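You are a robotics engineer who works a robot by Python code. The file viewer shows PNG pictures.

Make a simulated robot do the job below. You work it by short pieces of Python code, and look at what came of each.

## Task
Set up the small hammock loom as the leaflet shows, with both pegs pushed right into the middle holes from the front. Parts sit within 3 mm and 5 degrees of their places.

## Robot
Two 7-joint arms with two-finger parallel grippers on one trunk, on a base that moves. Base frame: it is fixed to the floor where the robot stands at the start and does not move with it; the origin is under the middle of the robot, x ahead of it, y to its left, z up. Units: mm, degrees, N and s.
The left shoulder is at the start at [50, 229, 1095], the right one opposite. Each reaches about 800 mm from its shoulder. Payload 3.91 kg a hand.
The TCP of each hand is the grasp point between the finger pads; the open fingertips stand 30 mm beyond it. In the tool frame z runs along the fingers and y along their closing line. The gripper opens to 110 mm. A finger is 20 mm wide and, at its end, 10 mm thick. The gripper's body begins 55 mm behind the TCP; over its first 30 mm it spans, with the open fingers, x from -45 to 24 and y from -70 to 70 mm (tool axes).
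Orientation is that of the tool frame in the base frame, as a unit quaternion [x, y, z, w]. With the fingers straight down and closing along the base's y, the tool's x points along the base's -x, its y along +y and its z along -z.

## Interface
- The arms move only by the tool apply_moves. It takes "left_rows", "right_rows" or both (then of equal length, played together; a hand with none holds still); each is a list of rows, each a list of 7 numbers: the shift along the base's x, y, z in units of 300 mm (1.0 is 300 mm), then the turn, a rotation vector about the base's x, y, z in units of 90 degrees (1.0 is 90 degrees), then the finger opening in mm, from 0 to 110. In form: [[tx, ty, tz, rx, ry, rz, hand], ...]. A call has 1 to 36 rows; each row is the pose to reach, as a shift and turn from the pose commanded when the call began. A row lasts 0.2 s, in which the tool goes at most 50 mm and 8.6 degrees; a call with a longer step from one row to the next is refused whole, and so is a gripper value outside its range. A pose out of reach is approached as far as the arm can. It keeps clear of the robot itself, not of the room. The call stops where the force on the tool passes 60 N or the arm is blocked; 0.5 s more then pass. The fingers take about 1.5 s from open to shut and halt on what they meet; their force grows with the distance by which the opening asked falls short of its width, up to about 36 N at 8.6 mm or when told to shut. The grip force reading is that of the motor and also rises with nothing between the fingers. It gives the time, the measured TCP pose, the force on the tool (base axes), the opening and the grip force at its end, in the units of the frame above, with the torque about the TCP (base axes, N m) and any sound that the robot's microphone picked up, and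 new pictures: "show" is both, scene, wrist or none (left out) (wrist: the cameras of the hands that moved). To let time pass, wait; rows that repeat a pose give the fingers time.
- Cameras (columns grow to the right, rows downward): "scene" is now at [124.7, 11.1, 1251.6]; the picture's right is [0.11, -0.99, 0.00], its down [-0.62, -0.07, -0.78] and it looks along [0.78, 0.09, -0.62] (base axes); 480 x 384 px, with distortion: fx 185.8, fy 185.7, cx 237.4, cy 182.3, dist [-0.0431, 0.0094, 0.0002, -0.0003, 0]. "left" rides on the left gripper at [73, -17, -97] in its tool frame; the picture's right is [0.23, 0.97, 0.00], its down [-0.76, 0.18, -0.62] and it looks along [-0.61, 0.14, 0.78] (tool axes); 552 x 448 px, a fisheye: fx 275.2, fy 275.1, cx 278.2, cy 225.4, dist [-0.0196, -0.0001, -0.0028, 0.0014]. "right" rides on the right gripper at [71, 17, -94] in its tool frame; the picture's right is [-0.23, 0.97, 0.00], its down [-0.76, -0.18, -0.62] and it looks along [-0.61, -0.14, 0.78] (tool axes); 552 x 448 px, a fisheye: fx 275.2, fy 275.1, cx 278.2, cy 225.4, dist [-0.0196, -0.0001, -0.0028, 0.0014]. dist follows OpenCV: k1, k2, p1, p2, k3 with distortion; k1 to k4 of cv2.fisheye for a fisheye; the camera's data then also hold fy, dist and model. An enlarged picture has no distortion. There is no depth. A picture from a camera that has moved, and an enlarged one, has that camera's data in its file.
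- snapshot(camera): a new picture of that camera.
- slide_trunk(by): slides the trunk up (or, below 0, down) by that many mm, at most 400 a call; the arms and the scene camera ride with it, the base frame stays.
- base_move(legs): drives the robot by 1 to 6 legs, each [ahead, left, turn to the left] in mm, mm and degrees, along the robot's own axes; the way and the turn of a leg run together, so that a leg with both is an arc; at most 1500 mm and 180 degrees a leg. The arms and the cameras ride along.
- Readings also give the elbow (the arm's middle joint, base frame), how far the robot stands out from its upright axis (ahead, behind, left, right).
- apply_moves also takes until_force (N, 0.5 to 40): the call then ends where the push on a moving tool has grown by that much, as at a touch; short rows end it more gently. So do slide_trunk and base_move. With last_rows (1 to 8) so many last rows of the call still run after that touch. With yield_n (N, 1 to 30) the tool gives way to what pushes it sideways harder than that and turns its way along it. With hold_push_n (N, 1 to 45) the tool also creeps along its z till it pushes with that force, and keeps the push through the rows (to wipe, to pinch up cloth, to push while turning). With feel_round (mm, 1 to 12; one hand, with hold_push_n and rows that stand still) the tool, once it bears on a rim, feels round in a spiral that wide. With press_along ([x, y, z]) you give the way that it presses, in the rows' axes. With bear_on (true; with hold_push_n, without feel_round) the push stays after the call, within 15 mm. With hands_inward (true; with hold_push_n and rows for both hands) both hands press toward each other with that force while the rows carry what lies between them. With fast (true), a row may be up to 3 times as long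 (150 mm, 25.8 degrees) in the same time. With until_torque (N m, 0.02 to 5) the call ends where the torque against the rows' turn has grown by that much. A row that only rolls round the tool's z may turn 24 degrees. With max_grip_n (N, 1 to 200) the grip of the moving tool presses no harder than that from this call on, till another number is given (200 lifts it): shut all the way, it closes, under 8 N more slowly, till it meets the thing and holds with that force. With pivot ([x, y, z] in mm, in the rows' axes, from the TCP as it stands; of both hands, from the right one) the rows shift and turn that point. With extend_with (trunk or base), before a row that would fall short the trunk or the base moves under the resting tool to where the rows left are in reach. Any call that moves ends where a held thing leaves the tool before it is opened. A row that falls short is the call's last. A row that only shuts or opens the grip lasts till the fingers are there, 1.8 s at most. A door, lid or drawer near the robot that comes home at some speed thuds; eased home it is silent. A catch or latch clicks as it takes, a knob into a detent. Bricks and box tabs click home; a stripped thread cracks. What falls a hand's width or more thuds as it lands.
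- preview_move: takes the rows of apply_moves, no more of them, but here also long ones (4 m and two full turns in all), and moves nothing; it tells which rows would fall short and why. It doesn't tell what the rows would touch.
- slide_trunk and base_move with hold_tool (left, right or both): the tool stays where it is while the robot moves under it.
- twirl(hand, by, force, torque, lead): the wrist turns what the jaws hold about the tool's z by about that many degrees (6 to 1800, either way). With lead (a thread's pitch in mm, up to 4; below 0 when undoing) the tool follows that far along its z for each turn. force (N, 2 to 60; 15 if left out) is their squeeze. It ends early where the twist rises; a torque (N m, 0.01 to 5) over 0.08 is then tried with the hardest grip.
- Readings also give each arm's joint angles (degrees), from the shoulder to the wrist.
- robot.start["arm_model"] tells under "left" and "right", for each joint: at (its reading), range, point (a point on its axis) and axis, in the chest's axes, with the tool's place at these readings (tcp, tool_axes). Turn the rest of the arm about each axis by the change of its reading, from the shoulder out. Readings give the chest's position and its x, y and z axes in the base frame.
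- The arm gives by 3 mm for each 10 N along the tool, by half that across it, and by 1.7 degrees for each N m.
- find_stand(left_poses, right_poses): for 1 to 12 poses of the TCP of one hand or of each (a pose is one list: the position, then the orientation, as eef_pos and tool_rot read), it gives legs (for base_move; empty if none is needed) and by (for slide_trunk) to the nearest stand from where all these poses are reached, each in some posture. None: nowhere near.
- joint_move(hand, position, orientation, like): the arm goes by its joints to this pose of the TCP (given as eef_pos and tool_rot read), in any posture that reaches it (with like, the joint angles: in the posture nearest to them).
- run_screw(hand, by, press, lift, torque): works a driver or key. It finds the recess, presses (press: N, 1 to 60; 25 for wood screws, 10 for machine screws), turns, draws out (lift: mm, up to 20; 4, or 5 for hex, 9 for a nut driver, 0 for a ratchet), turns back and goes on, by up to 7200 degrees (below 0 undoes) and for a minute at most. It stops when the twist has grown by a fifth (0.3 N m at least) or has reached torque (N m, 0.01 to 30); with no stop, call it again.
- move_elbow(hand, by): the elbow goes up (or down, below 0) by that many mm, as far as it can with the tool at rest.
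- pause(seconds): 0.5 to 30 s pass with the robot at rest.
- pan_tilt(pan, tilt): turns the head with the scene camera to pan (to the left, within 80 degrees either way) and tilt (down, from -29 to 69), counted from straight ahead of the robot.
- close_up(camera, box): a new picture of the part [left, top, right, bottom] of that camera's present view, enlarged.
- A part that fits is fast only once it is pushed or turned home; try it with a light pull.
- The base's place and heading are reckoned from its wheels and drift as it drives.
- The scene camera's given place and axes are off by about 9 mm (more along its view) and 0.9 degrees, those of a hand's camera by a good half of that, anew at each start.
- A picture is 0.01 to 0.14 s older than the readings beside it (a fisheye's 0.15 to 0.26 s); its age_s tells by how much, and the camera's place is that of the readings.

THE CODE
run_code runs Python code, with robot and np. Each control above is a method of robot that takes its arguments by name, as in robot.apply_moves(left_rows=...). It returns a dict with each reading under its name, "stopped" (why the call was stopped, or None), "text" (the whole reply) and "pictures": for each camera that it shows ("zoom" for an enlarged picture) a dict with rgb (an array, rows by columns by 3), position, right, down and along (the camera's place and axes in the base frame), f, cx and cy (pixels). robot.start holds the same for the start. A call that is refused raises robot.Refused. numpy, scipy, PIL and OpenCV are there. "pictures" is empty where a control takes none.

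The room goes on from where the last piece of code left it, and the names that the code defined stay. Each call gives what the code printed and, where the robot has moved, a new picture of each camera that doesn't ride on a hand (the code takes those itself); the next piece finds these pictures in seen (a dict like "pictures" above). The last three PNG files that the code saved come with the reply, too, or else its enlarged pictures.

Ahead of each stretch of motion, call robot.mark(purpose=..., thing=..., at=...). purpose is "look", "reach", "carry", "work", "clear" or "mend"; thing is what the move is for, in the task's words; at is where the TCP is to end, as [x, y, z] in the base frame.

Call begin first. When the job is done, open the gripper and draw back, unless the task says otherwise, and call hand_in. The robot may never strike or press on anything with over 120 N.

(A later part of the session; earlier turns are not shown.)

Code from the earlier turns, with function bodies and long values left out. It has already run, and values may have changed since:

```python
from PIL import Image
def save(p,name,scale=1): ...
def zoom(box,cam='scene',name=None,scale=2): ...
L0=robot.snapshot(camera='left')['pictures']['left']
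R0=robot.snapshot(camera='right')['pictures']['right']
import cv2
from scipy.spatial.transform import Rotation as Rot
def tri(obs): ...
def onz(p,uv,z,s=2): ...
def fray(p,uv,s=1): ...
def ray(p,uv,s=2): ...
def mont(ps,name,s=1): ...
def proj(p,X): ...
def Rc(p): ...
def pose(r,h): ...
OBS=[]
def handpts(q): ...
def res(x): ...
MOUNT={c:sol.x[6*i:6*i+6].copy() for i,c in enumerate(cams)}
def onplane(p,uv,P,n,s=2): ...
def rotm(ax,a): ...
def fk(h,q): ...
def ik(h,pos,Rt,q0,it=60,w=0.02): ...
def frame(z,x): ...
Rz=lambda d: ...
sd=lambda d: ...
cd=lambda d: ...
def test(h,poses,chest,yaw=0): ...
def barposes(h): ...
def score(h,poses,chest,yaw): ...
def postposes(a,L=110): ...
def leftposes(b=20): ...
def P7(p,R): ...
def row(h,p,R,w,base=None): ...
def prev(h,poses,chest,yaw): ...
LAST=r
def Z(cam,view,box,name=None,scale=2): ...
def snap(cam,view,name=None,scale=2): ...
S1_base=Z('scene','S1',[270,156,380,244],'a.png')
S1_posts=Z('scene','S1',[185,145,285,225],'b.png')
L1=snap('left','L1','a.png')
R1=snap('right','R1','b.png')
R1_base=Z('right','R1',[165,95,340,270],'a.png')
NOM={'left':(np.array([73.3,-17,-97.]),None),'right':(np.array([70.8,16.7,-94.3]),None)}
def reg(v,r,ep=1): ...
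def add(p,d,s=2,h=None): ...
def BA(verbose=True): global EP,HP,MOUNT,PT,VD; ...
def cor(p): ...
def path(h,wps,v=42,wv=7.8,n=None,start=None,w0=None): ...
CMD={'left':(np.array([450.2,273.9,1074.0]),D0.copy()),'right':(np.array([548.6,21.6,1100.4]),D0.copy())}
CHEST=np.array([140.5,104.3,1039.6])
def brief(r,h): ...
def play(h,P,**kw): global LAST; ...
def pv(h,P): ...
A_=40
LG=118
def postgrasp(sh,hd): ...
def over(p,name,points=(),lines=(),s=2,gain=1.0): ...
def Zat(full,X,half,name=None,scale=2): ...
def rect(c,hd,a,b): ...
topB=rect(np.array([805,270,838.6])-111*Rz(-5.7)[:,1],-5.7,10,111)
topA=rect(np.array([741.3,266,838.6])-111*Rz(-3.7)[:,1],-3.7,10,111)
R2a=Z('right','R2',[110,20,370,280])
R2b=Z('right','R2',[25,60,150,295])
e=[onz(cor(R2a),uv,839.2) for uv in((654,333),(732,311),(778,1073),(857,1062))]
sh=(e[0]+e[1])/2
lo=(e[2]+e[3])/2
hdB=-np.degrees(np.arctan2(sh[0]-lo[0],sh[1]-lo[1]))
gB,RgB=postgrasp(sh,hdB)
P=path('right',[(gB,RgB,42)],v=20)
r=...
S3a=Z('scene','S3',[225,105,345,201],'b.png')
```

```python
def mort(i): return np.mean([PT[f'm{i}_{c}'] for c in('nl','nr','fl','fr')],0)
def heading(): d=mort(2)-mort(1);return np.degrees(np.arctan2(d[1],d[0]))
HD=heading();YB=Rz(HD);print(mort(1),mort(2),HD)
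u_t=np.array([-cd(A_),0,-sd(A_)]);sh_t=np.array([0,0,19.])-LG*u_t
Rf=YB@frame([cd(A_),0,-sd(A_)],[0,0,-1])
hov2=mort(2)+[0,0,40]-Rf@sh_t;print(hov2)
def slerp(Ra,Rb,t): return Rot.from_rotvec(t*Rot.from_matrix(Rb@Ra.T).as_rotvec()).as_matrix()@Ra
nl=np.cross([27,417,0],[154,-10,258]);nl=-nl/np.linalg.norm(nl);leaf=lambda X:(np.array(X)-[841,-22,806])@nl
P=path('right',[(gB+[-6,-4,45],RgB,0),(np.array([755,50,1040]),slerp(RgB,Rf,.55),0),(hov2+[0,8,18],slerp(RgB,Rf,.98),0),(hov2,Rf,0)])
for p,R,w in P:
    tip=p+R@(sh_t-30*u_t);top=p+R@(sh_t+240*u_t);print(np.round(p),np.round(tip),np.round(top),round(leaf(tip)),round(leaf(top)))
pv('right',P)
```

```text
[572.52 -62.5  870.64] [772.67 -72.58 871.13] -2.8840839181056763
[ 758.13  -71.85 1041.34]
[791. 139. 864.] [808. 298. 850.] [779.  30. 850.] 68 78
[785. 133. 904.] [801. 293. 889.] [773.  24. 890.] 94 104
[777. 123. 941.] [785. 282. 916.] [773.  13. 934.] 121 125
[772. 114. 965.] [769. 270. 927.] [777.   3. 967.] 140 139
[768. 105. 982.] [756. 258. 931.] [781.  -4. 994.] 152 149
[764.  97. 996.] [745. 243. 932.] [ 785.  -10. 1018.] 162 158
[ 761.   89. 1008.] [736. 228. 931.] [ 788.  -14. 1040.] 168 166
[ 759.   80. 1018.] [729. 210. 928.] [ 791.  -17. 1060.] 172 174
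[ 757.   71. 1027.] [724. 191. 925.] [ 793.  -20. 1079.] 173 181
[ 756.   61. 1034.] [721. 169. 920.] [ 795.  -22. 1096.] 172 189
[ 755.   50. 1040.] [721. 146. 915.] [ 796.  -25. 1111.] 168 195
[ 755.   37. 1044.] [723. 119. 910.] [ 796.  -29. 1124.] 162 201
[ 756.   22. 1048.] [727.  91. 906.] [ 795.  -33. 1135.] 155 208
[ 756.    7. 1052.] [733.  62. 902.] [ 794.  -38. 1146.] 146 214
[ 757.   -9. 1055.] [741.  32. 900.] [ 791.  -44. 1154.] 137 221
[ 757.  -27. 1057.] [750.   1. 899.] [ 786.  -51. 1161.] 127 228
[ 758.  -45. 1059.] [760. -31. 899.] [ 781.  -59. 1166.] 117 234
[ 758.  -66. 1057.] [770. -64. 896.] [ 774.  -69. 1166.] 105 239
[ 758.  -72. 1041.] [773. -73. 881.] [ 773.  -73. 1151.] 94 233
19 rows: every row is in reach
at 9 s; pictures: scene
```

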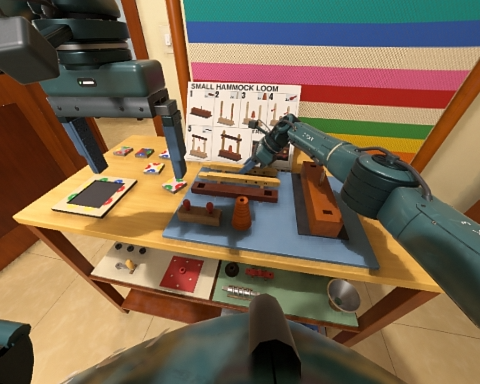

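```python
robot.mark(purpose='carry',thing='first post',at=(hov2-[0,0,40]).tolist())
r=play('right',P);reg('R4',r);reg('S4',r);reg('L4',r)
R4=snap('right','R4','c.png');S4=snap('scene','S4')
def postlines(p,R,sh_t=None,u_t_=None):
    sh=p+R@(globals()['sh_t'] if sh_t is None else sh_t);u=R@(u_t if u_t_ is None else u_t_);y=R[:,1];x=np.cross(y,u);F=np.stack([x,y,u],1)
    return [[sh+F@[sx*a,sy*10,z] for sx,sy in((1,1),(1,-1),(-1,-1),(-1,1),(1,1))] for a,z in((10,0),(6,-30))]
ML=lambda i:[PT[f'm{i}_{c}'] for c in('nl','nr','fr','fl','nl')]
R4a=Zat(R4,mort(2)+[-10,0,20],50);over(R4a,'a.png',[],postlines(*CMD['right'])+[ML(2)])
S4a=Zat(S4,mort(2)+[0,0,20],22);over(S4a,'b.png',[],postlines(*CMD['right'])+[ML(2)])
```

```text
right stopped: stopped in row 5 (right hand): the held thing left the tool; the commanded pose is now the measured one pos [769.7 108.  981.5] d [ 11.57 179.85 -59.84] drot [ 62.57  52.91 -59.75] F [0.2, 0.5, 0.4] M [-0.02, -0.01, -0.02] w 0.1 26.7 
  q [101.6, 6.2, -91.7, 41.1, -62.6, 76.5, -65.1] elbow [496.1, -136.7, 1099.9] chest [140.7, 104.9, 1038.6] fk [768.85 107.18 982.04] t 9.9
  > right joints allow a turn about the tool's z of: [250.0, -110.0]
  > stopped in row 5 (right hand): the held thing left the tool; the commanded pose is now the measured one
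at 10 s; pictures: scene, c.png, a.png, b.png
```

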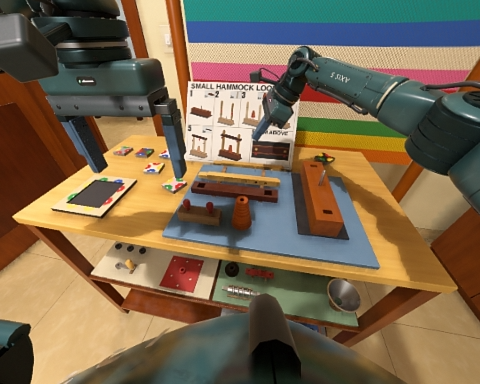

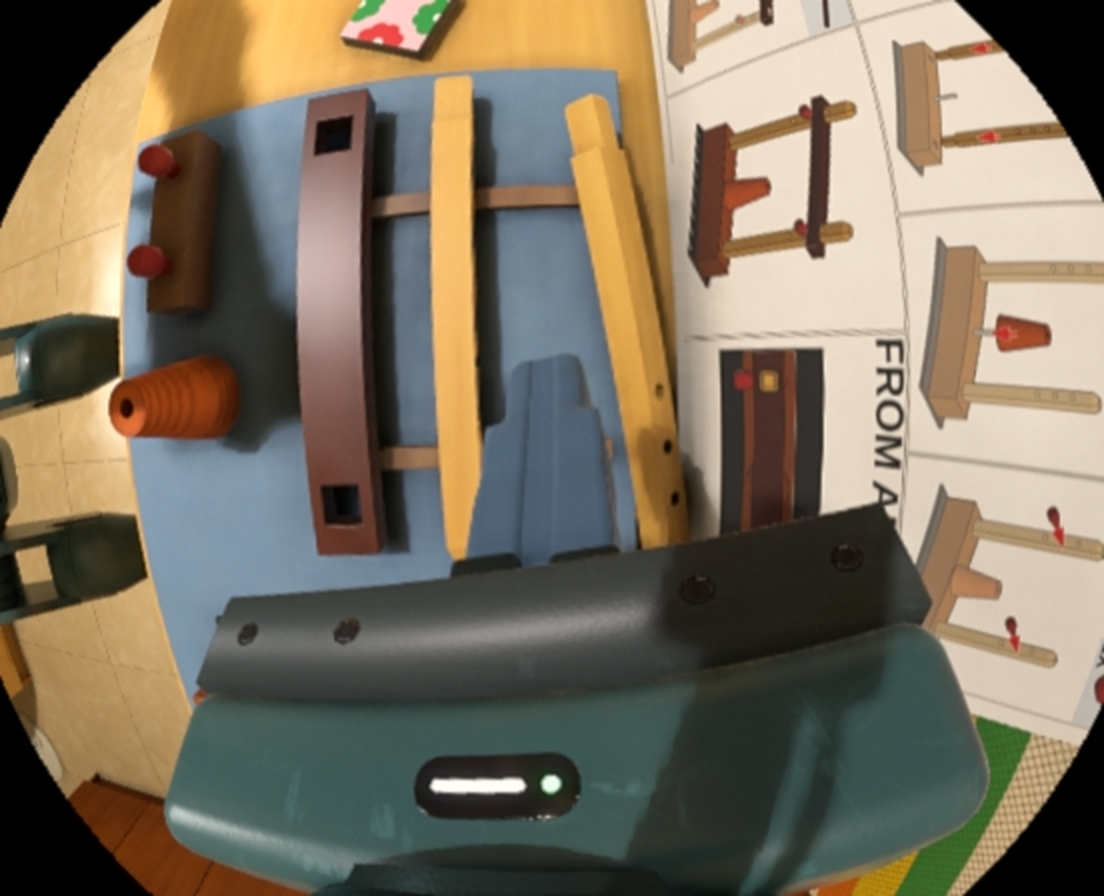

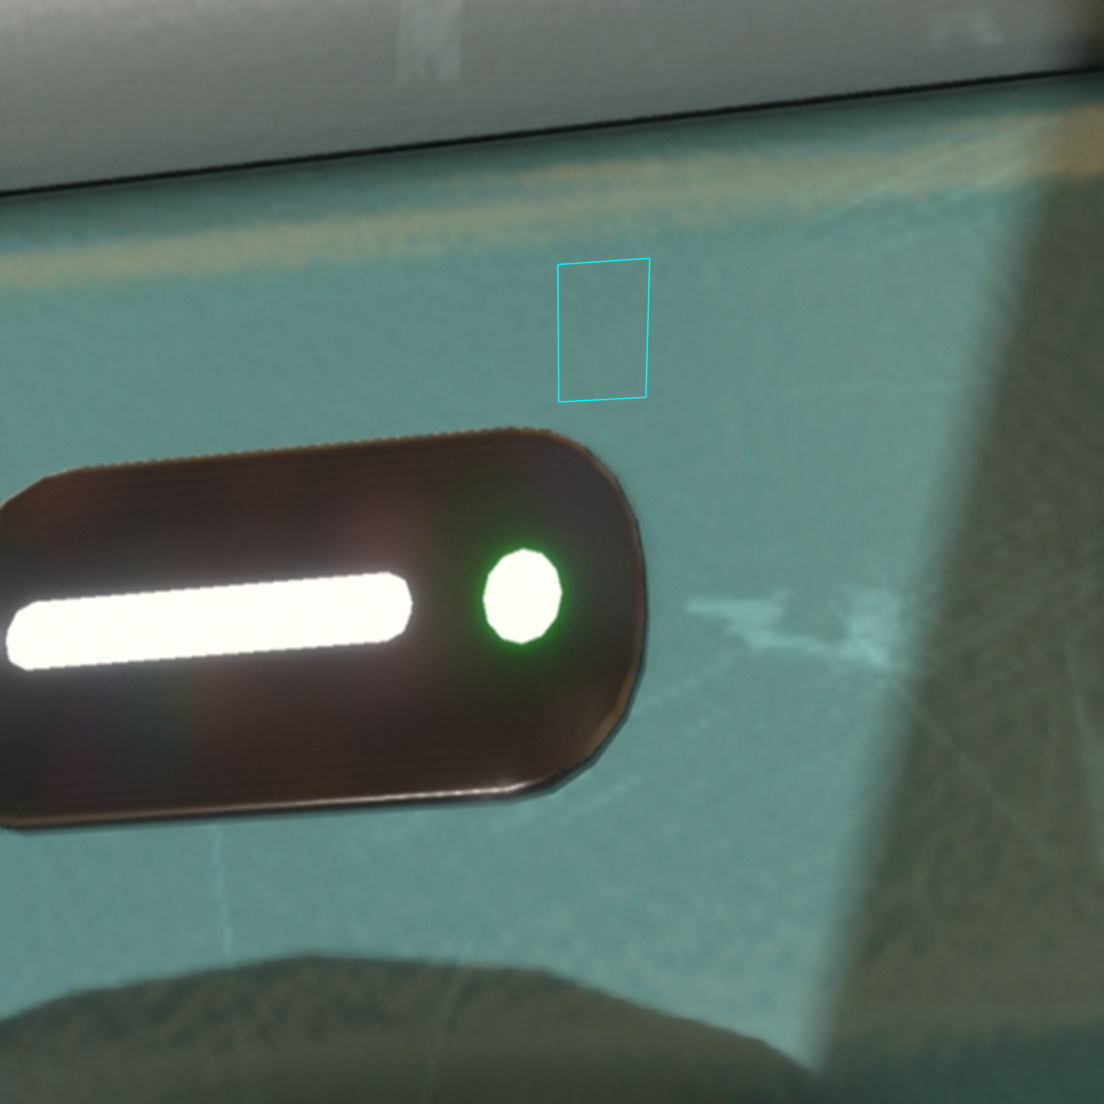

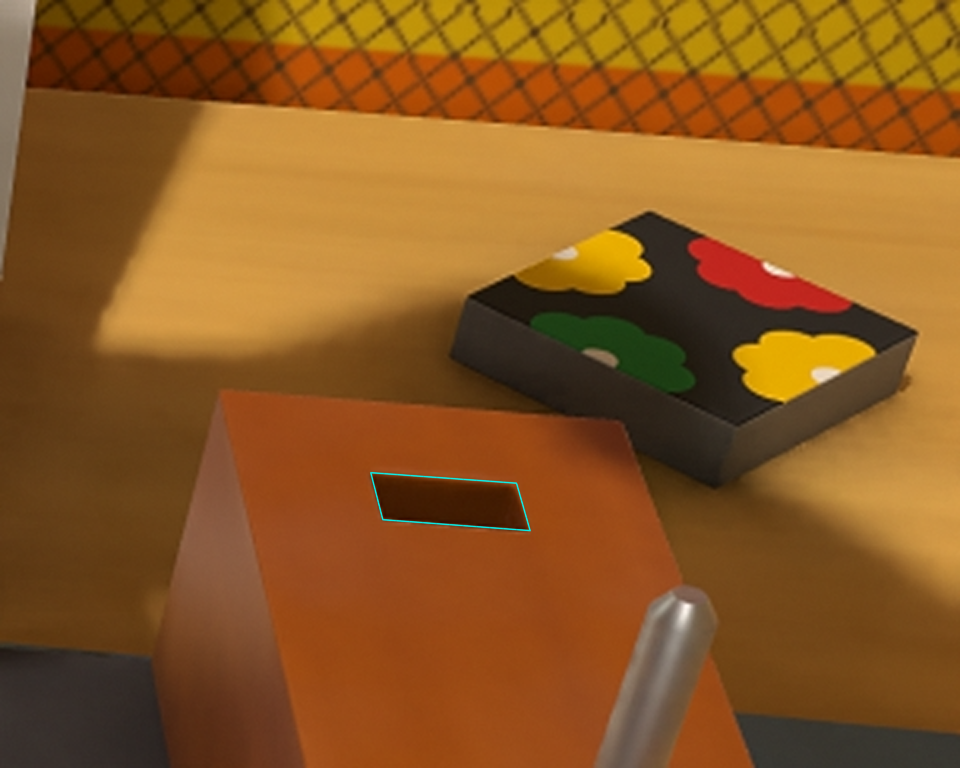

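```python
print(r['text']);ST4=r
R4a=Z('right','R4',[170,30,420,280],'a.png')
S4a=Z('scene','S4',[190,140,290,220],'b.png')
im=over(S3a,None,[],[[gB+RgB@np.array(v) for v in([10,-20,-20],[10,-20,30],[-10,-20,30],[-10,-20,-20])],topB,topA],s=6)
Image.fromarray(im[1200:2000,100:1400]).save('c.png')
```

```text
time_s: 9.9
left_eef_pos: [450.1, 273.8, 1073.0]
left_tool_rot: [-0.001, 1.0, -0.001, -0.001]
left_wrist_force: [0.2, -0.7, 0.4]
left_moment: [0.02, 0.0, 0.0]
left_width: 109.7
left_finger_force: 0.0
left_joint angles: [109.6, 44.3, -64.8, 118.0, -56.4, 115.4, -95.3]
left_elbow: [409.6, 537.5, 1123.2]
right_eef_pos: [769.7, 108.0, 981.5]
right_tool_rot: [0.625, 0.739, 0.224, -0.114]
right_wrist_force: [0.2, 0.5, 0.4]
right_moment: [-0.02, -0.01, -0.02]
right_width: 0.1
right_finger_force: 26.7
right_joint angles: [101.6, 6.2, -91.7, 41.1, -62.6, 76.5, -65.1]
right_elbow: [496.1, -136.7, 1099.9]
right joints allow a turn about the tool's z of: [250.0, -110.0]
trunk travel left (down, up): [-259.0, 244.0]
robot x, y, heading: [143.5, 107.9, 0.3]
stands out: [681.0, 295.0, 501.0, 305.0]
chest position: [140.7, 104.9, 1038.6]
chest axes: [[1.0, 0.0002, 0.0005], [-0.0002, 1.0, -0.0002], [-0.0005, 0.0002, 1.0]]
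head pan, tilt: [6.6, 38.4]
stopped in row 5 (right hand): the held thing left the tool; the commanded pose is now the measured one
at 10 s; pictures: a.png, b.png, c.png
```

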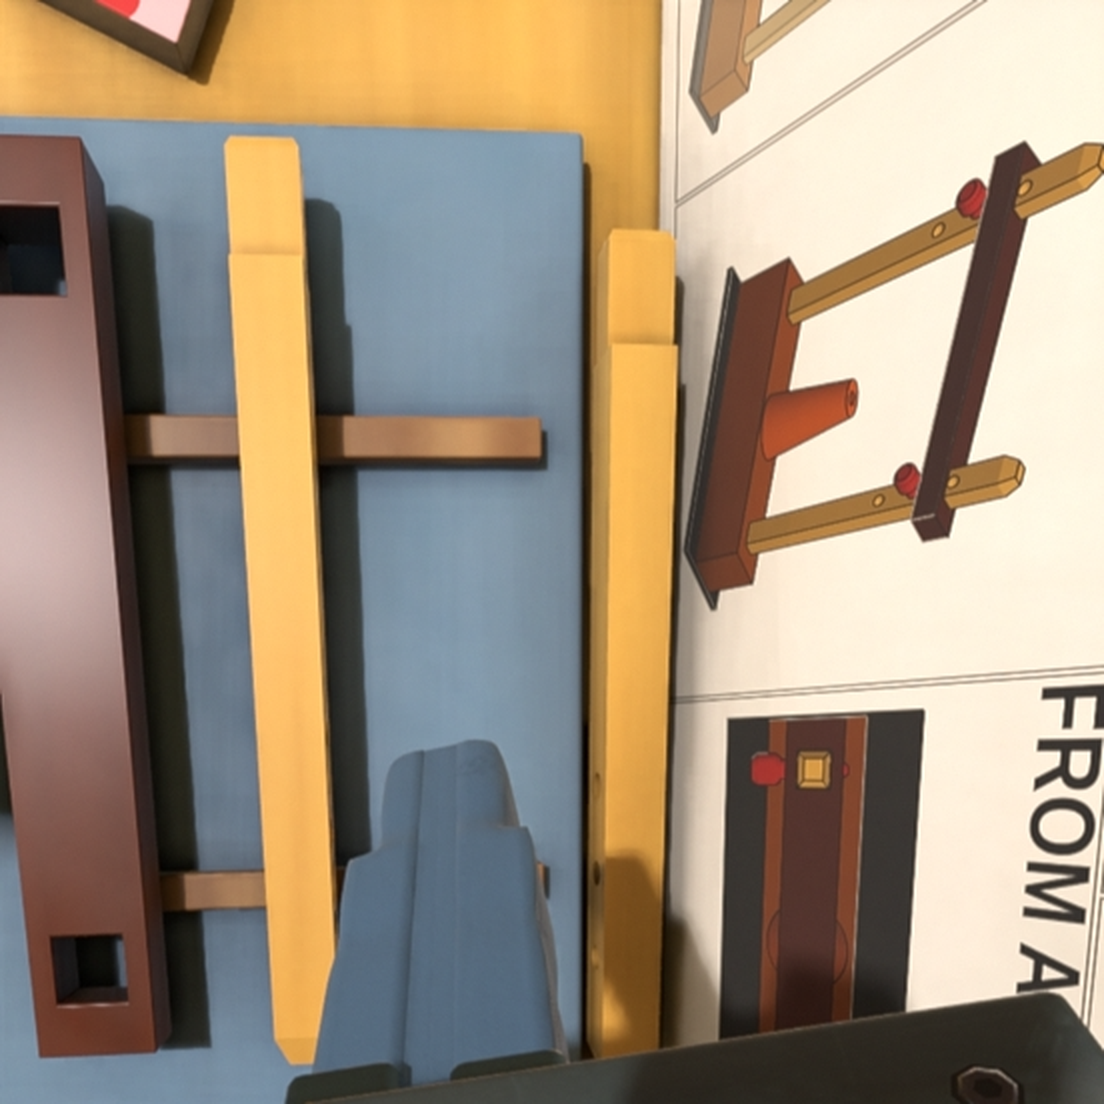

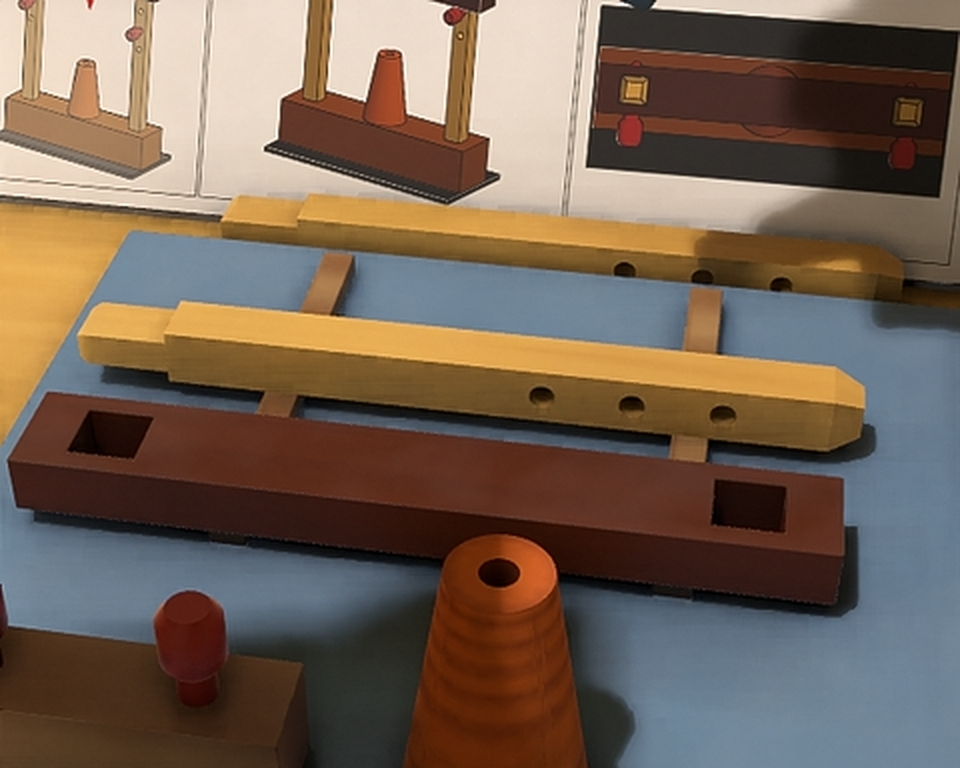

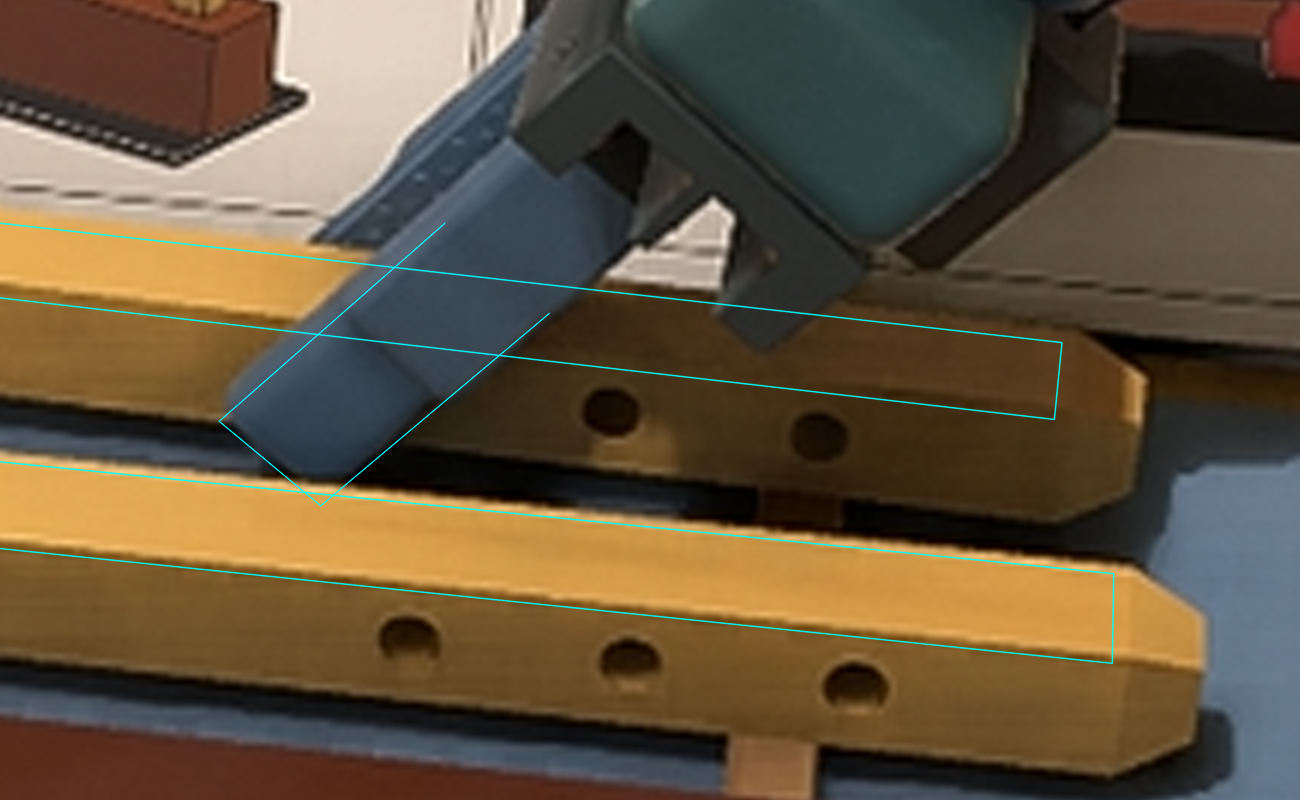

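```python
print([q[2] for q in P])
CMD['right']=pose(ST4,'right')
add(R4a,{'bar_fl':(79,137),'bar_fr':(156,1052),'bar_nr':(38,1056),'br_nl':(49,934),'br_fl':(124,933),'br_fr':(130,1004),'br_nr':(56,1006),'bl_fl':(60,204),'bl_fr':(68,297),'Ash_n':(229,253),'Ash_f':(303,255)})
add(R4a,{'bt1_a':(541,419),'bt1_b':(541,458),'mat_fl':(581,135),'B2sh_n':(608,342),'B2sh_f':(678,345),'lf1':(676,206)})
add(S4a,{'bt1_a':(325,252),'bt1_b':(354,255),'mat_fl':(130,230),'B2sh_n':(296,219),'B2sh_f':(306,194),'lf1':(194,196),'bar_fl':(47,392),'bar_nl':(8,461),'bar_fr':(844,478),'bar_nr':(843,556),'cone_top':(498,573),'h1_top':(722,415),'h1_mid':(631,406),'h1_low':(541,397)})
add(S1_posts,{'lf1':(244,153)})
BA(False)
for k in('bt1_a','bt1_b','mat_fl','B2sh_n','B2sh_f','lf1','Ash_n','Ash_f'):print(k,PT[k])
R4=snap('right','R4')
R4b=Z('right','R4',[280,20,380,120],'a.png');R4c=Z('right','R4',[290,175,390,275],'b.png')
S4b=Z('scene','S4',[260,145,310,185]);S4c=Z('scene','S4',[175,140,225,180]);mont([S4c,S4b],'c.png',1.5)
```

```text
[0.0, 0.0, 0.0, 0.0, 0.0, 0.0, 0.0, 0.0, 0.0, 0.0, 0.0, 0.0, 0.0, 0.0, 0.0, 0.0, 0.0, 0.0, 0.0]
cost 79.6188957810572 262 epoch [-1.25 -1.18  0.04] hand [ 24.04  45.96  25.23 -64.42  25.4    6.58 -88.44   9.92  55.96  29.96]
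{'scene': array([-1.08, 11.89, -5.89,  0.58,  0.32,  0.31]), 'left': array([-2.61,  1.3 ,  2.01, -0.85,  0.3 , -0.47]), 'right': array([  1.14,  -1.82, -16.2 ,   0.21,  -0.02,   0.08])}
[('S4', 'B2sh_n', 6.6), ('S4', 'B2sh_f', 4.4)]
bt1_a [819.83 226.54 819.94]
bt1_b [819.01 215.16 819.89]
mat_fl [839.63 309.21 812.04]
B2sh_n [842.16 246.05 820.36]
B2sh_f [865.01 244.9  818.25]
lf1 [868.83 289.25 811.48]
Ash_n [731.92 266.73 839.9 ]
Ash_f [752.27 265.82 840.11]
at 10 s; pictures: a.png, b.png, c.png
```

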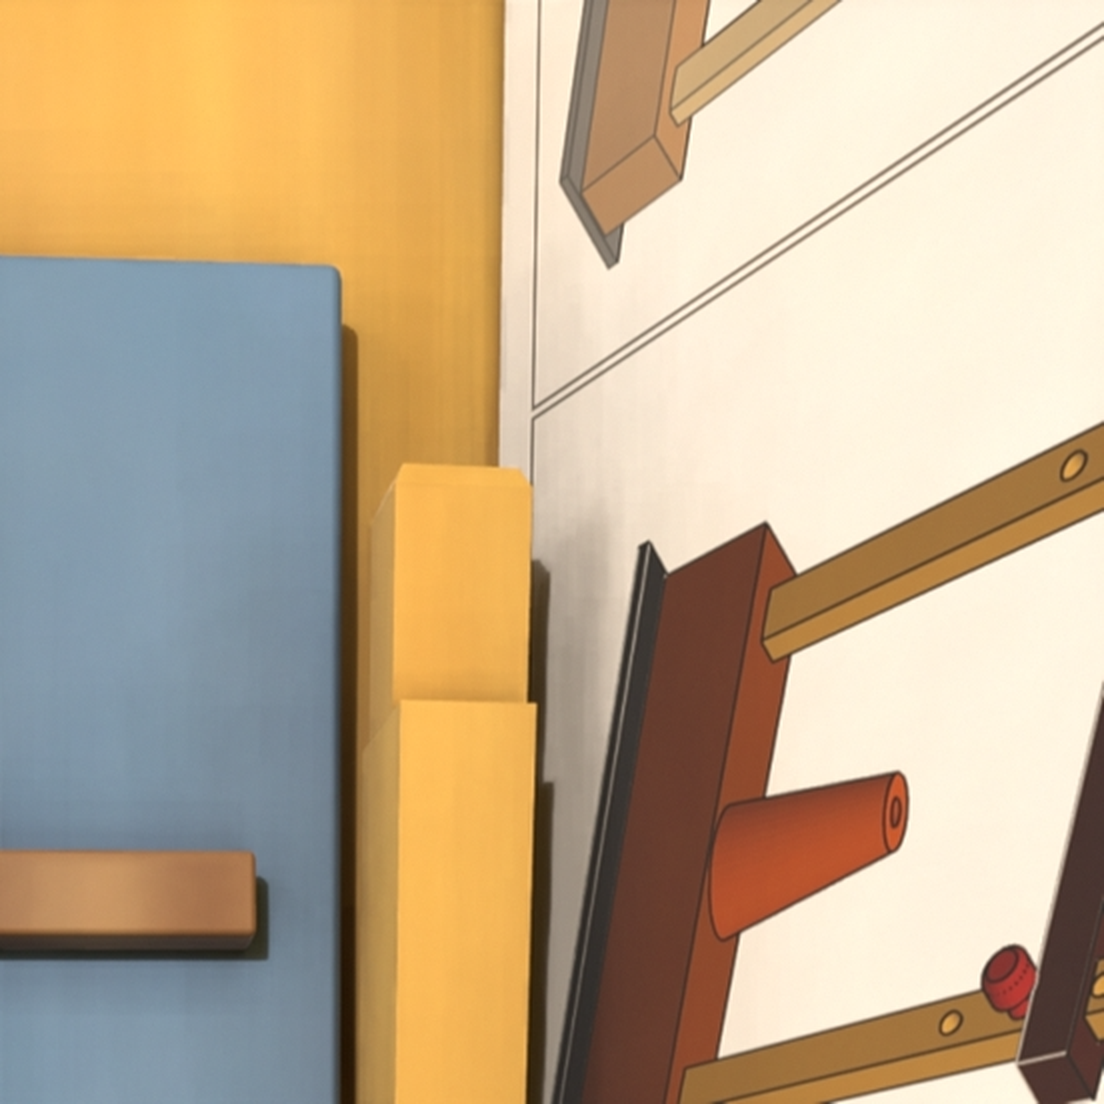

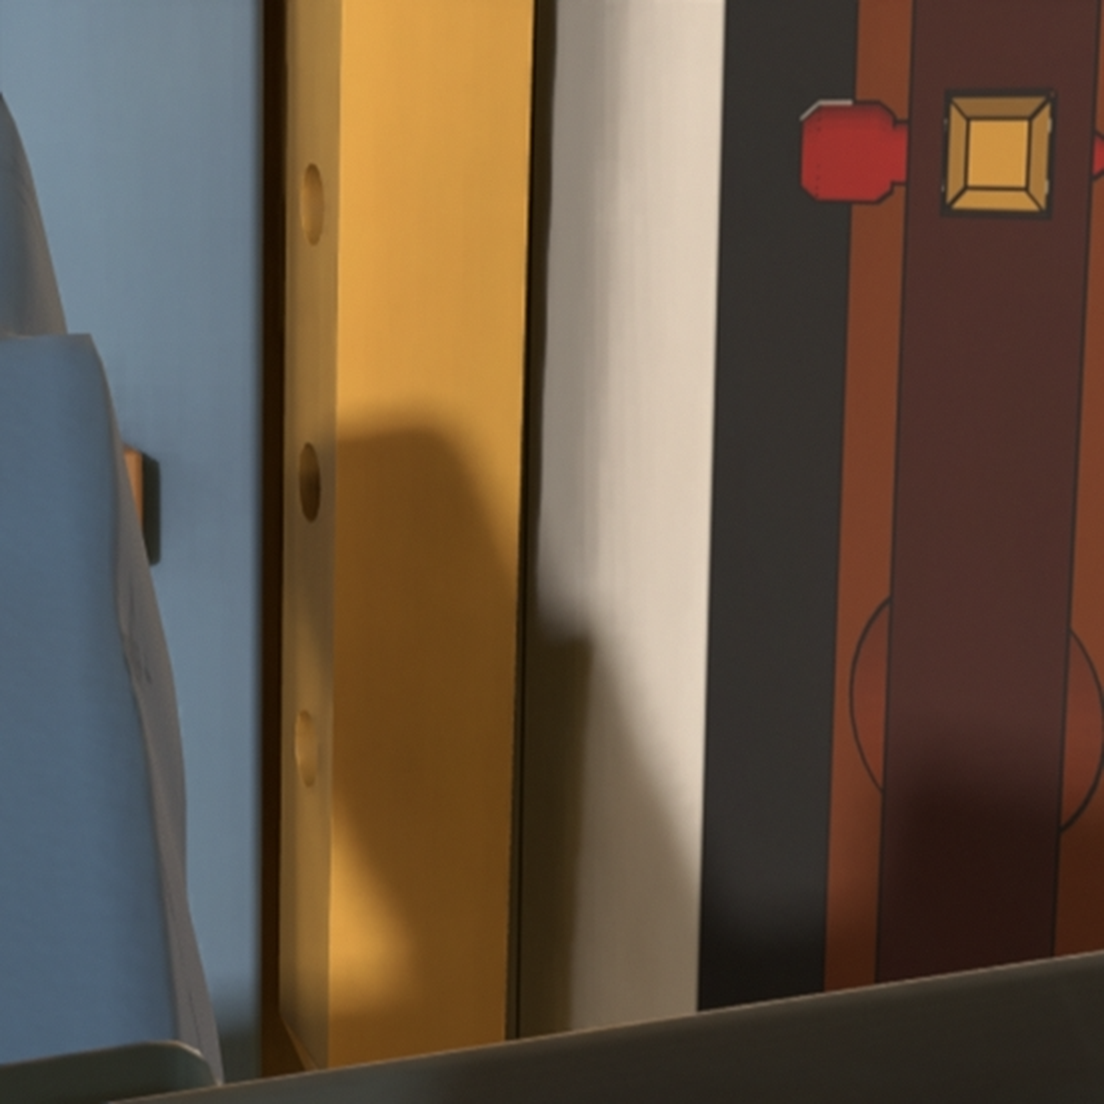

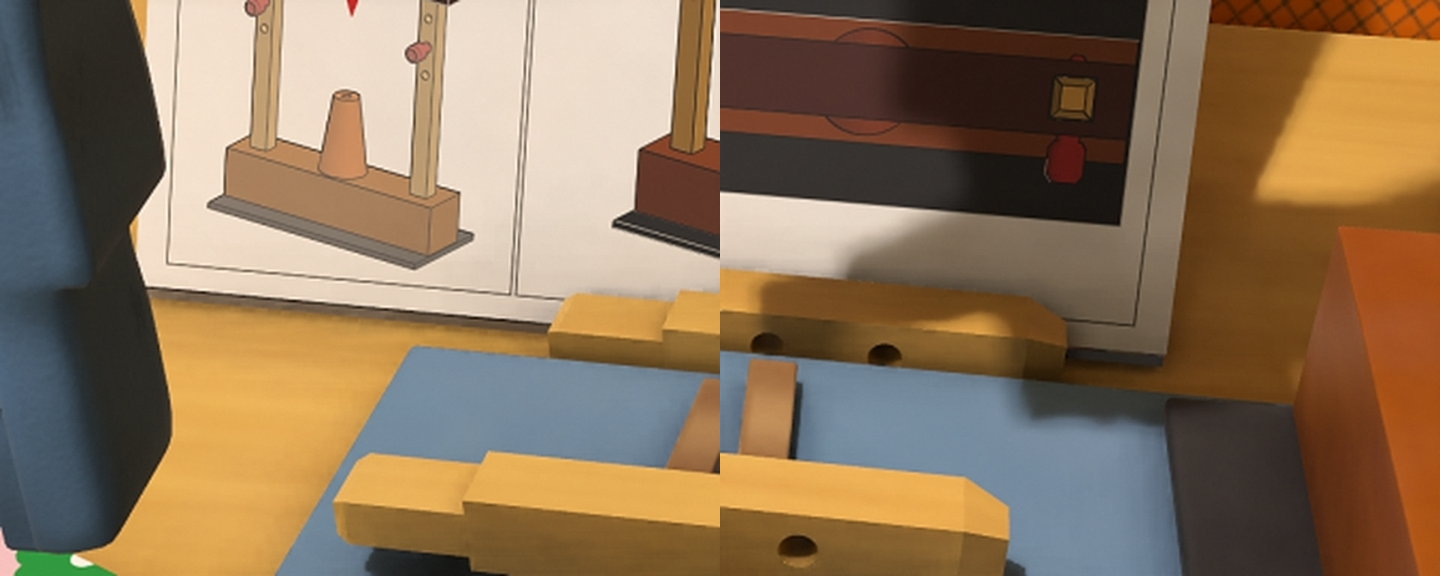

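```python
OBS[:]=[o for o in OBS if not o[1].startswith('B2sh')]
add(R4b,{'B2sh_n':(401,700),'B2sh_f':(537,703),'lf1':(533,413),'lf2':(612,268),'lf3':(560,180)})
add(S4c,{'B2sh_n':(663,319),'B2sh_f':(678,290),'lf1':(513,295),'lf2':(415,269),'lf3':(474,237)},s=1.5)
add(R4c,{'B2_low':(312,204),'B2_mid':(309,482),'B2_top':(305,748),'lf4':(997,154)})
add(S4b,{'B2_mid':(766-720,346),'B2_top':(884-720,357),'lf5':(1073-720,98),'lf6':(1121-720,226)},s=1.5)
add(S4a,{'lf4':(632.5,90),'lf7':(586,166),'lf8':(602,4)})
add(R4a,{'lf7':(727,718),'lf8':(925,709)})
add(R1_base,{'lf6':(846,1056)});add(S1_base,{'lf6':(152,52)})
BA(False)
for k in PT:
    if k[:2] in('B2','lf'):print(k,PT[k])
LF=np.array([PT[k] for k in PT if k[:2]=='lf']);c0=LF.mean(0);nl=np.linalg.svd(LF-c0)[2][2];nl*=-np.sign(nl[0]);print(nl,np.degrees(np.arcsin(nl[2])),(LF-c0)@nl)
leaf=lambda X:(np.array(X)-c0)@nl
print(leaf(PT['B2sh_f']))
for z in (821,823,825): print(z,[onz(cor(R4b),uv,z) for uv in((401,700),(537,703))],[onz(cor(R4c),uv,z) for uv in((342,0),(533,0),(328,1040),(505,1030))])
print('mat edge',onz(cor(R4b),(342,700),811),onz(cor(R4c),(262,0),811),onz(cor(R4c),(258,1000),811))
```

```text
cost 165.20381213824916 281 epoch [-1.33 -1.28  0.03] hand [ 24.02  45.94  25.21 -64.37  25.36   6.64 -88.38   9.91  55.92  29.94]
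{'scene': array([-1.53, 12.07, -5.89,  0.63,  0.4 ,  0.31]), 'left': array([-2.52,  1.28,  2.08, -0.87,  0.25, -0.45]), 'right': array([  1.24,  -1.81, -16.1 ,   0.21,  -0.08,   0.06])}
[('S4', 'B2sh_n', 8.8), ('S4', 'B2sh_f', 8.8), ('S4', 'lf2', 20.6), ('S4', 'lf3', 20.9)]
lf1 [867.5  287.72 813.  ]
B2sh_n [841.82 244.32 824.18]
B2sh_f [863.82 244.47 819.95]
lf2 [881.29 308.24 811.11]
lf3 [865.87 305.97 831.93]
B2_mid [829.87  80.28 812.2 ]
B2_top [827.5   50.35 812.56]
lf4 [884.35 112.51 862.61]
lf6 [859.47  -7.68 835.81]
lf7 [869.31 129.33 836.03]
lf8 [900.65 127.15 890.7 ]
[-0.88  0.06  0.48] 28.374766919205676 [  0.4  -11.4   11.9   -1.1    0.95   0.46  -1.2 ]
4.3965101286323565
821 [array([842.73, 245.91, 821.  ]), array([863.5 , 244.38, 821.  ])] [array([834.47, 131.89, 821.  ]), array([854.74, 130.18, 821.  ]), array([826.23,  18.96, 821.  ]), array([846.24,  17.83, 821.  ])]
823 [array([842.18, 245.11, 823.  ]), array([862.81, 243.59, 823.  ])] [array([833.98, 131.87, 823.  ]), array([854.11, 130.17, 823.  ]), array([825.79,  19.71, 823.  ]), array([845.67,  18.59, 823.  ])]
825 [array([841.63, 244.31, 825.  ]), array([862.11, 242.81, 825.  ])] [array([833.48, 131.86, 825.  ]), array([853.47, 130.17, 825.  ]), array([825.36,  20.47, 825.  ]), array([845.09,  19.35, 825.  ])]
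mat edge [836.23 250.4  811.  ] [828.23 132.72 811.  ] [820.63  20.89 811.  ]
at 10 s; pictures: none, as the robot has not moved
```

```python
OBS[:]=[o for o in OBS if not o[1].startswith(('B2sh','lf2','lf3'))]
add(R4b,{'lf3':(612,268),'lf2':(560,180)});add(S4c,{'lf2':(415,269),'lf3':(474,237)},s=1.5)
add(S4a,{'B2_low':(624,271),'B2_mid':(702,279),'B2_top':(781,287)})
BA(False)
for k in PT:
    if k[:2] in('B2','lf'):print(k,PT[k])
LF=np.array([PT[k] for k in PT if k[:2]=='lf']);c0=LF.mean(0);nl=np.linalg.svd(LF-c0)[2][2];nl*=-np.sign(nl[0]);print(nl,np.degrees(np.arcsin(nl[2])),(LF-c0)@nl)
for z in (821,825,829):print(z,[onz(cor(S4c),uv,z,1.5) for uv in((663,319),(678,290))])
top2=rect(np.array([852.3,240,822.6])-113*Rz(-4.3)[:,1],-4.3,10,113)
S4d=Z('scene','S4',[200,140,290,212]);over(S4d,'a.png',[PT[k] for k in PT if k[:2] in('B2','lf','h1','As')],[top2])
R4d=Z('right','R4',[170,30,420,280]);over(R4d,'b.png',[PT[k] for k in PT if k[:2] in('B2','lf','h1','As')],[top2])
```

```text
cost 75.60515521108195 281 epoch [-1.28 -1.29  0.03] hand [ 24.04  45.94  25.21 -64.36  25.37   6.65 -88.36   9.91  55.92  29.94]
{'scene': array([-1.68, 12.16, -5.86,  0.65,  0.43,  0.32]), 'left': array([-2.49,  1.24,  2.08, -0.88,  0.23, -0.44]), 'right': array([  1.26,  -1.85, -16.11,   0.19,  -0.09,   0.06])}
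[]
lf1 [867.16 287.41 813.48]
B2_low [832.04 110.66 812.2 ]
B2_mid [829.84  80.43 812.26]
B2_top [827.52  50.46 812.48]
lf4 [884.21 112.59 862.81]
lf6 [859.23  -7.91 836.13]
lf7 [869.16 129.26 836.29]
lf8 [900.44 127.14 890.96]
lf3 [874.81 298.34 826.78]
lf2 [870.87 315.01 818.08]
[-0.86  0.06  0.5 ] 30.170724500975314 [-0.45 -0.7   0.31 -0.06  0.31  0.28  0.3 ]
821 [array([847.09, 241.06, 821.  ]), array([862.25, 239.65, 821.  ])]
825 [array([840.65, 239.7 , 825.  ]), array([855.64, 238.3 , 825.  ])]
829 [array([834.21, 238.34, 829.  ]), array([849.03, 236.96, 829.  ])]
at 10 s; pictures: a.png, b.png
```

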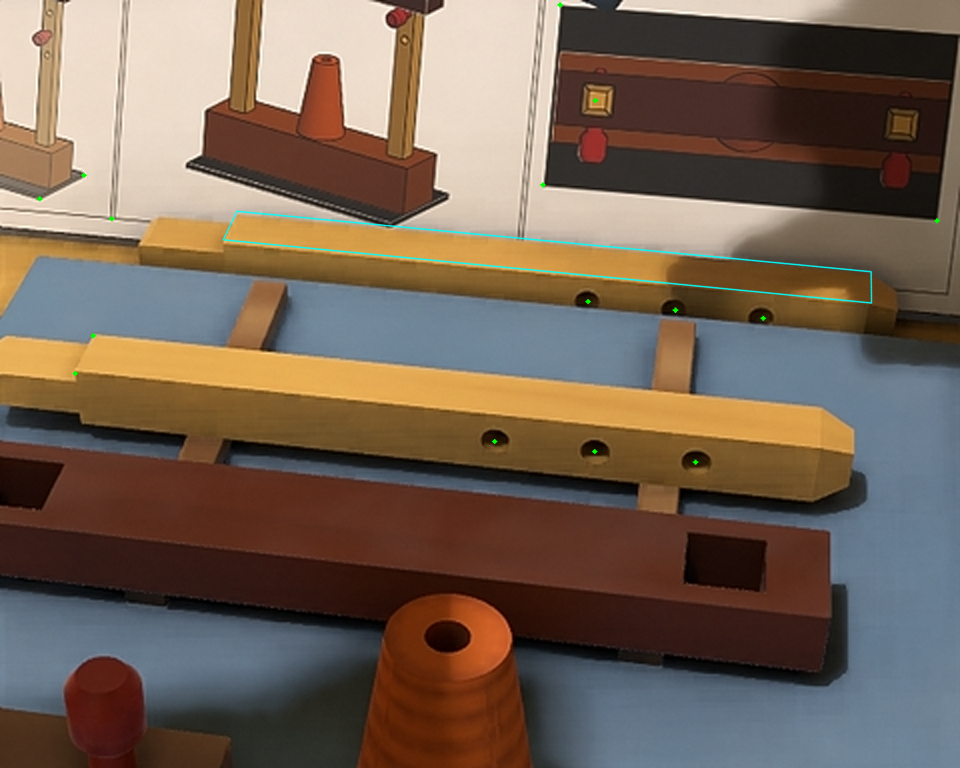

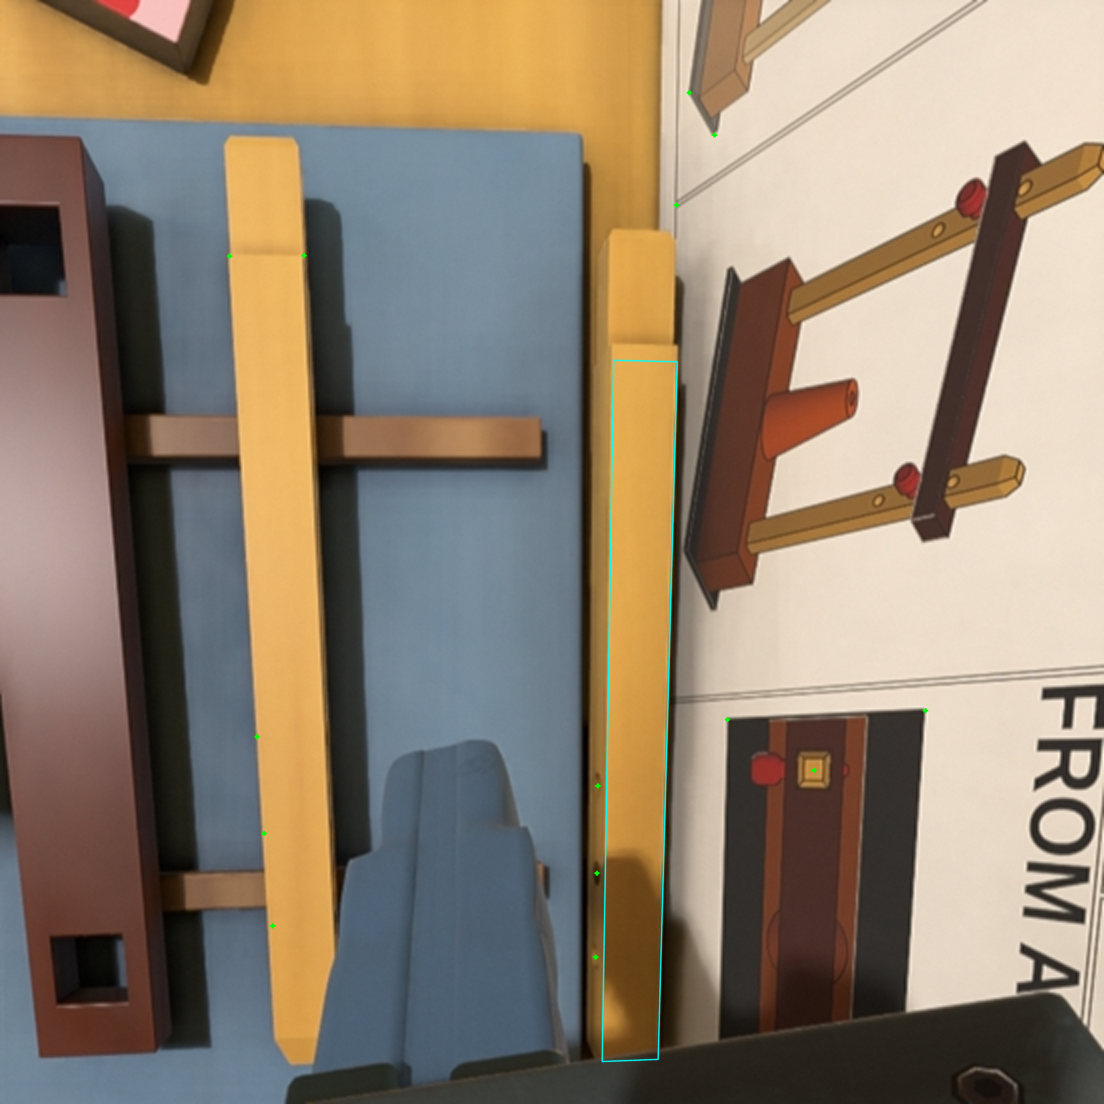

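```python
L4=snap('left','L4')
print('left knee',tri([(cor(L1),(567,60)),(cor(R4),(118,345))]))
print('right knee',tri([(cor(L1),(345,33)),(cor(R1),(472,32)),(cor(R4),(143,548))]))
print('shelf edge',tri([(cor(L1),(521,165)),(cor(L0),(572,262)),(cor(R0),(779,166))]))
# rail half width
for uv in ((199,687),(228,598),(883,504),(932,603)):
    c=fray(R1,uv,2);m=MOUNT['right'];R_=NOM['right'][1];o=NOM['right'][0]+R_@m[:3];d=R_@Rot.from_rotvec(np.radians(m[3:])).apply(c);print(o+d*(23-o[0])/d[0])
Rv=Rz(-4.3)@frame([0,0,-1],[0,1,0])
ps=[('v',[845,145,860],Rv),('v2',[840,145,843],Rv),('bat',[790,150,862],Rv),('g',[790,150,843],RgB),('hov',hov2-[0,0,15],Rf),('in',hov2-[0,0,55],Rf)]
for ch in ([220,210,1040],[215,240,1040],[225,180,1040]): print(ch);test('right',ps,np.array(ch))
```

```text
left knee (array([357.95, 230.37, 645.1 ]), array([28.37, 28.37]))
right knee (array([371.52,   5.55, 649.56]), array([43.38, 33.63, 23.18]))
shelf edge (array([501.26, 236.78, 456.41]), array([5.38, 0.97, 5.03]))
[ 23.   -53.99 -74.87]
[ 23.   -55.8  -55.38]
[ 23.    55.4  -56.01]
[ 23.    55.1  -74.25]
[220, 210, 1040]
  right v        err   0.0 margin   23 q [ 92.  -0. -95.  31. -85.  89. -54.] elbow [ 580.    4. 1051.] wrist [ 845.  145. 1050.]
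  right v2       err   0.0 margin   24 q [ 91.   1. -95.  35. -85.  88. -52.] elbow [ 580.   -6. 1043.] wrist [ 840.  145. 1033.]
  right bat      err   0.0 margin   29 q [ 96.  11. -99.  61. -81.  86. -37.] elbow [ 576.  -61. 1069.] wrist [ 790.  150. 1052.]
  right g        err   0.0 margin   52 q [ 77.  30. -79.  74. -73.  63. -48.] elbow [ 542. -159.  984.] wrist [777.  29. 988.]
  right hov      err   0.0 margin   29 q [ 107.   63.  -90.  115. -118.   73. -122.] elbow [ 420. -287. 1087.] wrist [ 613.  -65. 1148.]
  right in       err   0.0 margin   27 q [ 101.   65.  -90.  117. -124.   70. -119.] elbow [ 418. -290. 1069.] wrist [ 613.  -65. 1108.]
[215, 240, 1040]
  right v        err   0.0 margin   26 q [ 93.   4. -95.  34. -84.  89. -56.] elbow [ 575.   12. 1052.] wrist [ 845.  145. 1050.]
  right v2       err   0.0 margin   27 q [ 91.   5. -96.  38. -85.  88. -54.] elbow [ 576.    2. 1044.] wrist [ 840.  145. 1033.]
  right bat      err   0.0 margin   29 q [ 96.  15. -99.  62. -81.  86. -40.] elbow [ 568.  -52. 1069.] wrist [ 790.  150. 1052.]
  right g        err   0.0 margin   51 q [ 77.  33. -78.  73. -71.  64. -52.] elbow [ 530. -142.  985.] wrist [777.  29. 988.]
  right hov      err   0.0 margin   31 q [ 105.   67.  -88.  113. -117.   70. -127.] elbow [ 401. -266. 1078.] wrist [ 613.  -65. 1148.]
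  right in       err   0.0 margin   29 q [  99.   68.  -88.  115. -122.   67. -124.] elbow [ 397. -269. 1062.] wrist [ 613.  -65. 1108.]
[225, 180, 1040]
  right v        err   0.0 margin   18 q [ 92.  -5. -94.  27. -85.  90. -53.] elbow [ 582.   -0. 1049.] wrist [ 845.  145. 1050.]
  right v2       err   0.0 margin   20 q [ 91.  -3. -95.  32. -86.  88. -51.] elbow [ 583.  -11. 1042.] wrist [ 840.  145. 1033.]
  right bat      err   0.0 margin   29 q [ 96.   7. -99.  58. -81.  86. -35.] elbow [ 584.  -68. 1069.] wrist [ 790.  150. 1052.]
  right g        err   0.0 margin   50 q [ 78.  27. -79.  74. -75.  61. -45.] elbow [ 554. -173.  983.] wrist [777.  29. 988.]
  right hov      err   0.0 margin   28 q [ 109.   59.  -91.  116. -119.   75. -116.] elbow [ 441. -306. 1097.] wrist [ 613.  -65. 1148.]
  right in       err   0.0 margin   25 q [ 103.   61.  -92.  119. -125.   72. -113.] elbow [ 441. -309. 1078.] wrist [ 613.  -65. 1108.]
at 10 s; pictures: none, as the robot has not moved
```

```python
robot.mark(purpose='mend',thing='fallen post',at=[830,138,853])
def chestof(r): return np.array(r['chest position'],float)
def drive(leg):
    global CHEST,LAST
    r=robot.base_move(legs=[leg]);LAST=r;d=chestof(r)-CHEST;d[2]=0;print(r['stopped'],chestof(r),r['chest axes'],r['robot x, y, heading'])
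    CHEST=CHEST+d
    for h in CMD: CMD[h]=((CMD[h][0]+d+pose(r,h)[0])/2,CMD[h][1]);brief(r,h)
    return r
CMD['right']=(np.array([769.2,107.5,981.8]),pose(ST4,'right')[1])
r=drive([75,125,0])
P=path('right',[(np.array([830,138,872.]),Rv,25)],v=30)
if not r['stopped'] and pv('right',P):
    r=play('right',P)
for v in('R5','S5','L5'):reg(v,r,2)
R5=snap('right','R5');S5=snap('scene','S5')
R5a=Z('right','R5',[120,0,430,290]);over(R5a,'a.png',[PT[k] for k in PT if k[:2] in('B2','lf','h1','As','bt','bl','br')],[top2])
S5a=Zat(S5,[840,135,830],55);over(S5a,'b.png',[PT[k] for k in PT if k[:2] in('B2','lf','h1','As','bt','bl','br')],[top2])
```

```text
stopped in leg 1: the robot was blocked (the scanner: something stands in the base's way); the commanded pose is now the measured one [ 191.7  187.2 1038.4] [[1.0, -0.0012, 0.0], [0.0012, 1.0, 0.0], [0.0, 0.0, 1.0]] [191.6, 186.4, 0.0]
left stopped: stopped in leg 1: the robot was blocked (the scanner: something stands in the base's way); the commanded pose is now the measured one pos [ 502.   356.4 1073.9] d [ 0.3  -0.2  -0.05] drot [0.   0.11 0.  ] F [-0.1, 0.7, -0.2] M [0.02, -0.05, 0.02] w 109.7 0.0 
  q [109.6, 44.3, -64.8, 118.0, -56.4, 115.3, -95.3] elbow [460.5, 619.4, 1123.5] chest [191.7, 187.2, 1038.4] fk [ 500.8   355.81 1074.8 ] t 15.3
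  > stops so far: 1
  > stopped in leg 1: the robot was blocked (the scanner: something stands in the base's way); the commanded pose is now the measured one
right stopped: stopped in leg 1: the robot was blocked (the scanner: something stands in the base's way); the commanded pose is now the measured one pos [820.6 189.7 979.5] d [ 0.1  -0.35 -1.15] drot [ 0.01  0.04 -0.16] F [-0.2, -0.9, -0.4] M [0.02, -0.02, -0.01] w 0.1 26.9 
  q [101.5, 6.2, -91.7, 41.1, -62.7, 76.5, -65.1] elbow [546.7, -55.4, 1099.0] chest [191.7, 187.2, 1038.4] fk [820.14 189.84 980.92] t 15.3
  > stops so far: 1
  > stopped in leg 1: the robot was blocked (the scanner: something stands in the base's way); the commanded pose is now the measured one
at 15 s; pictures: scene, a.png, b.png
```

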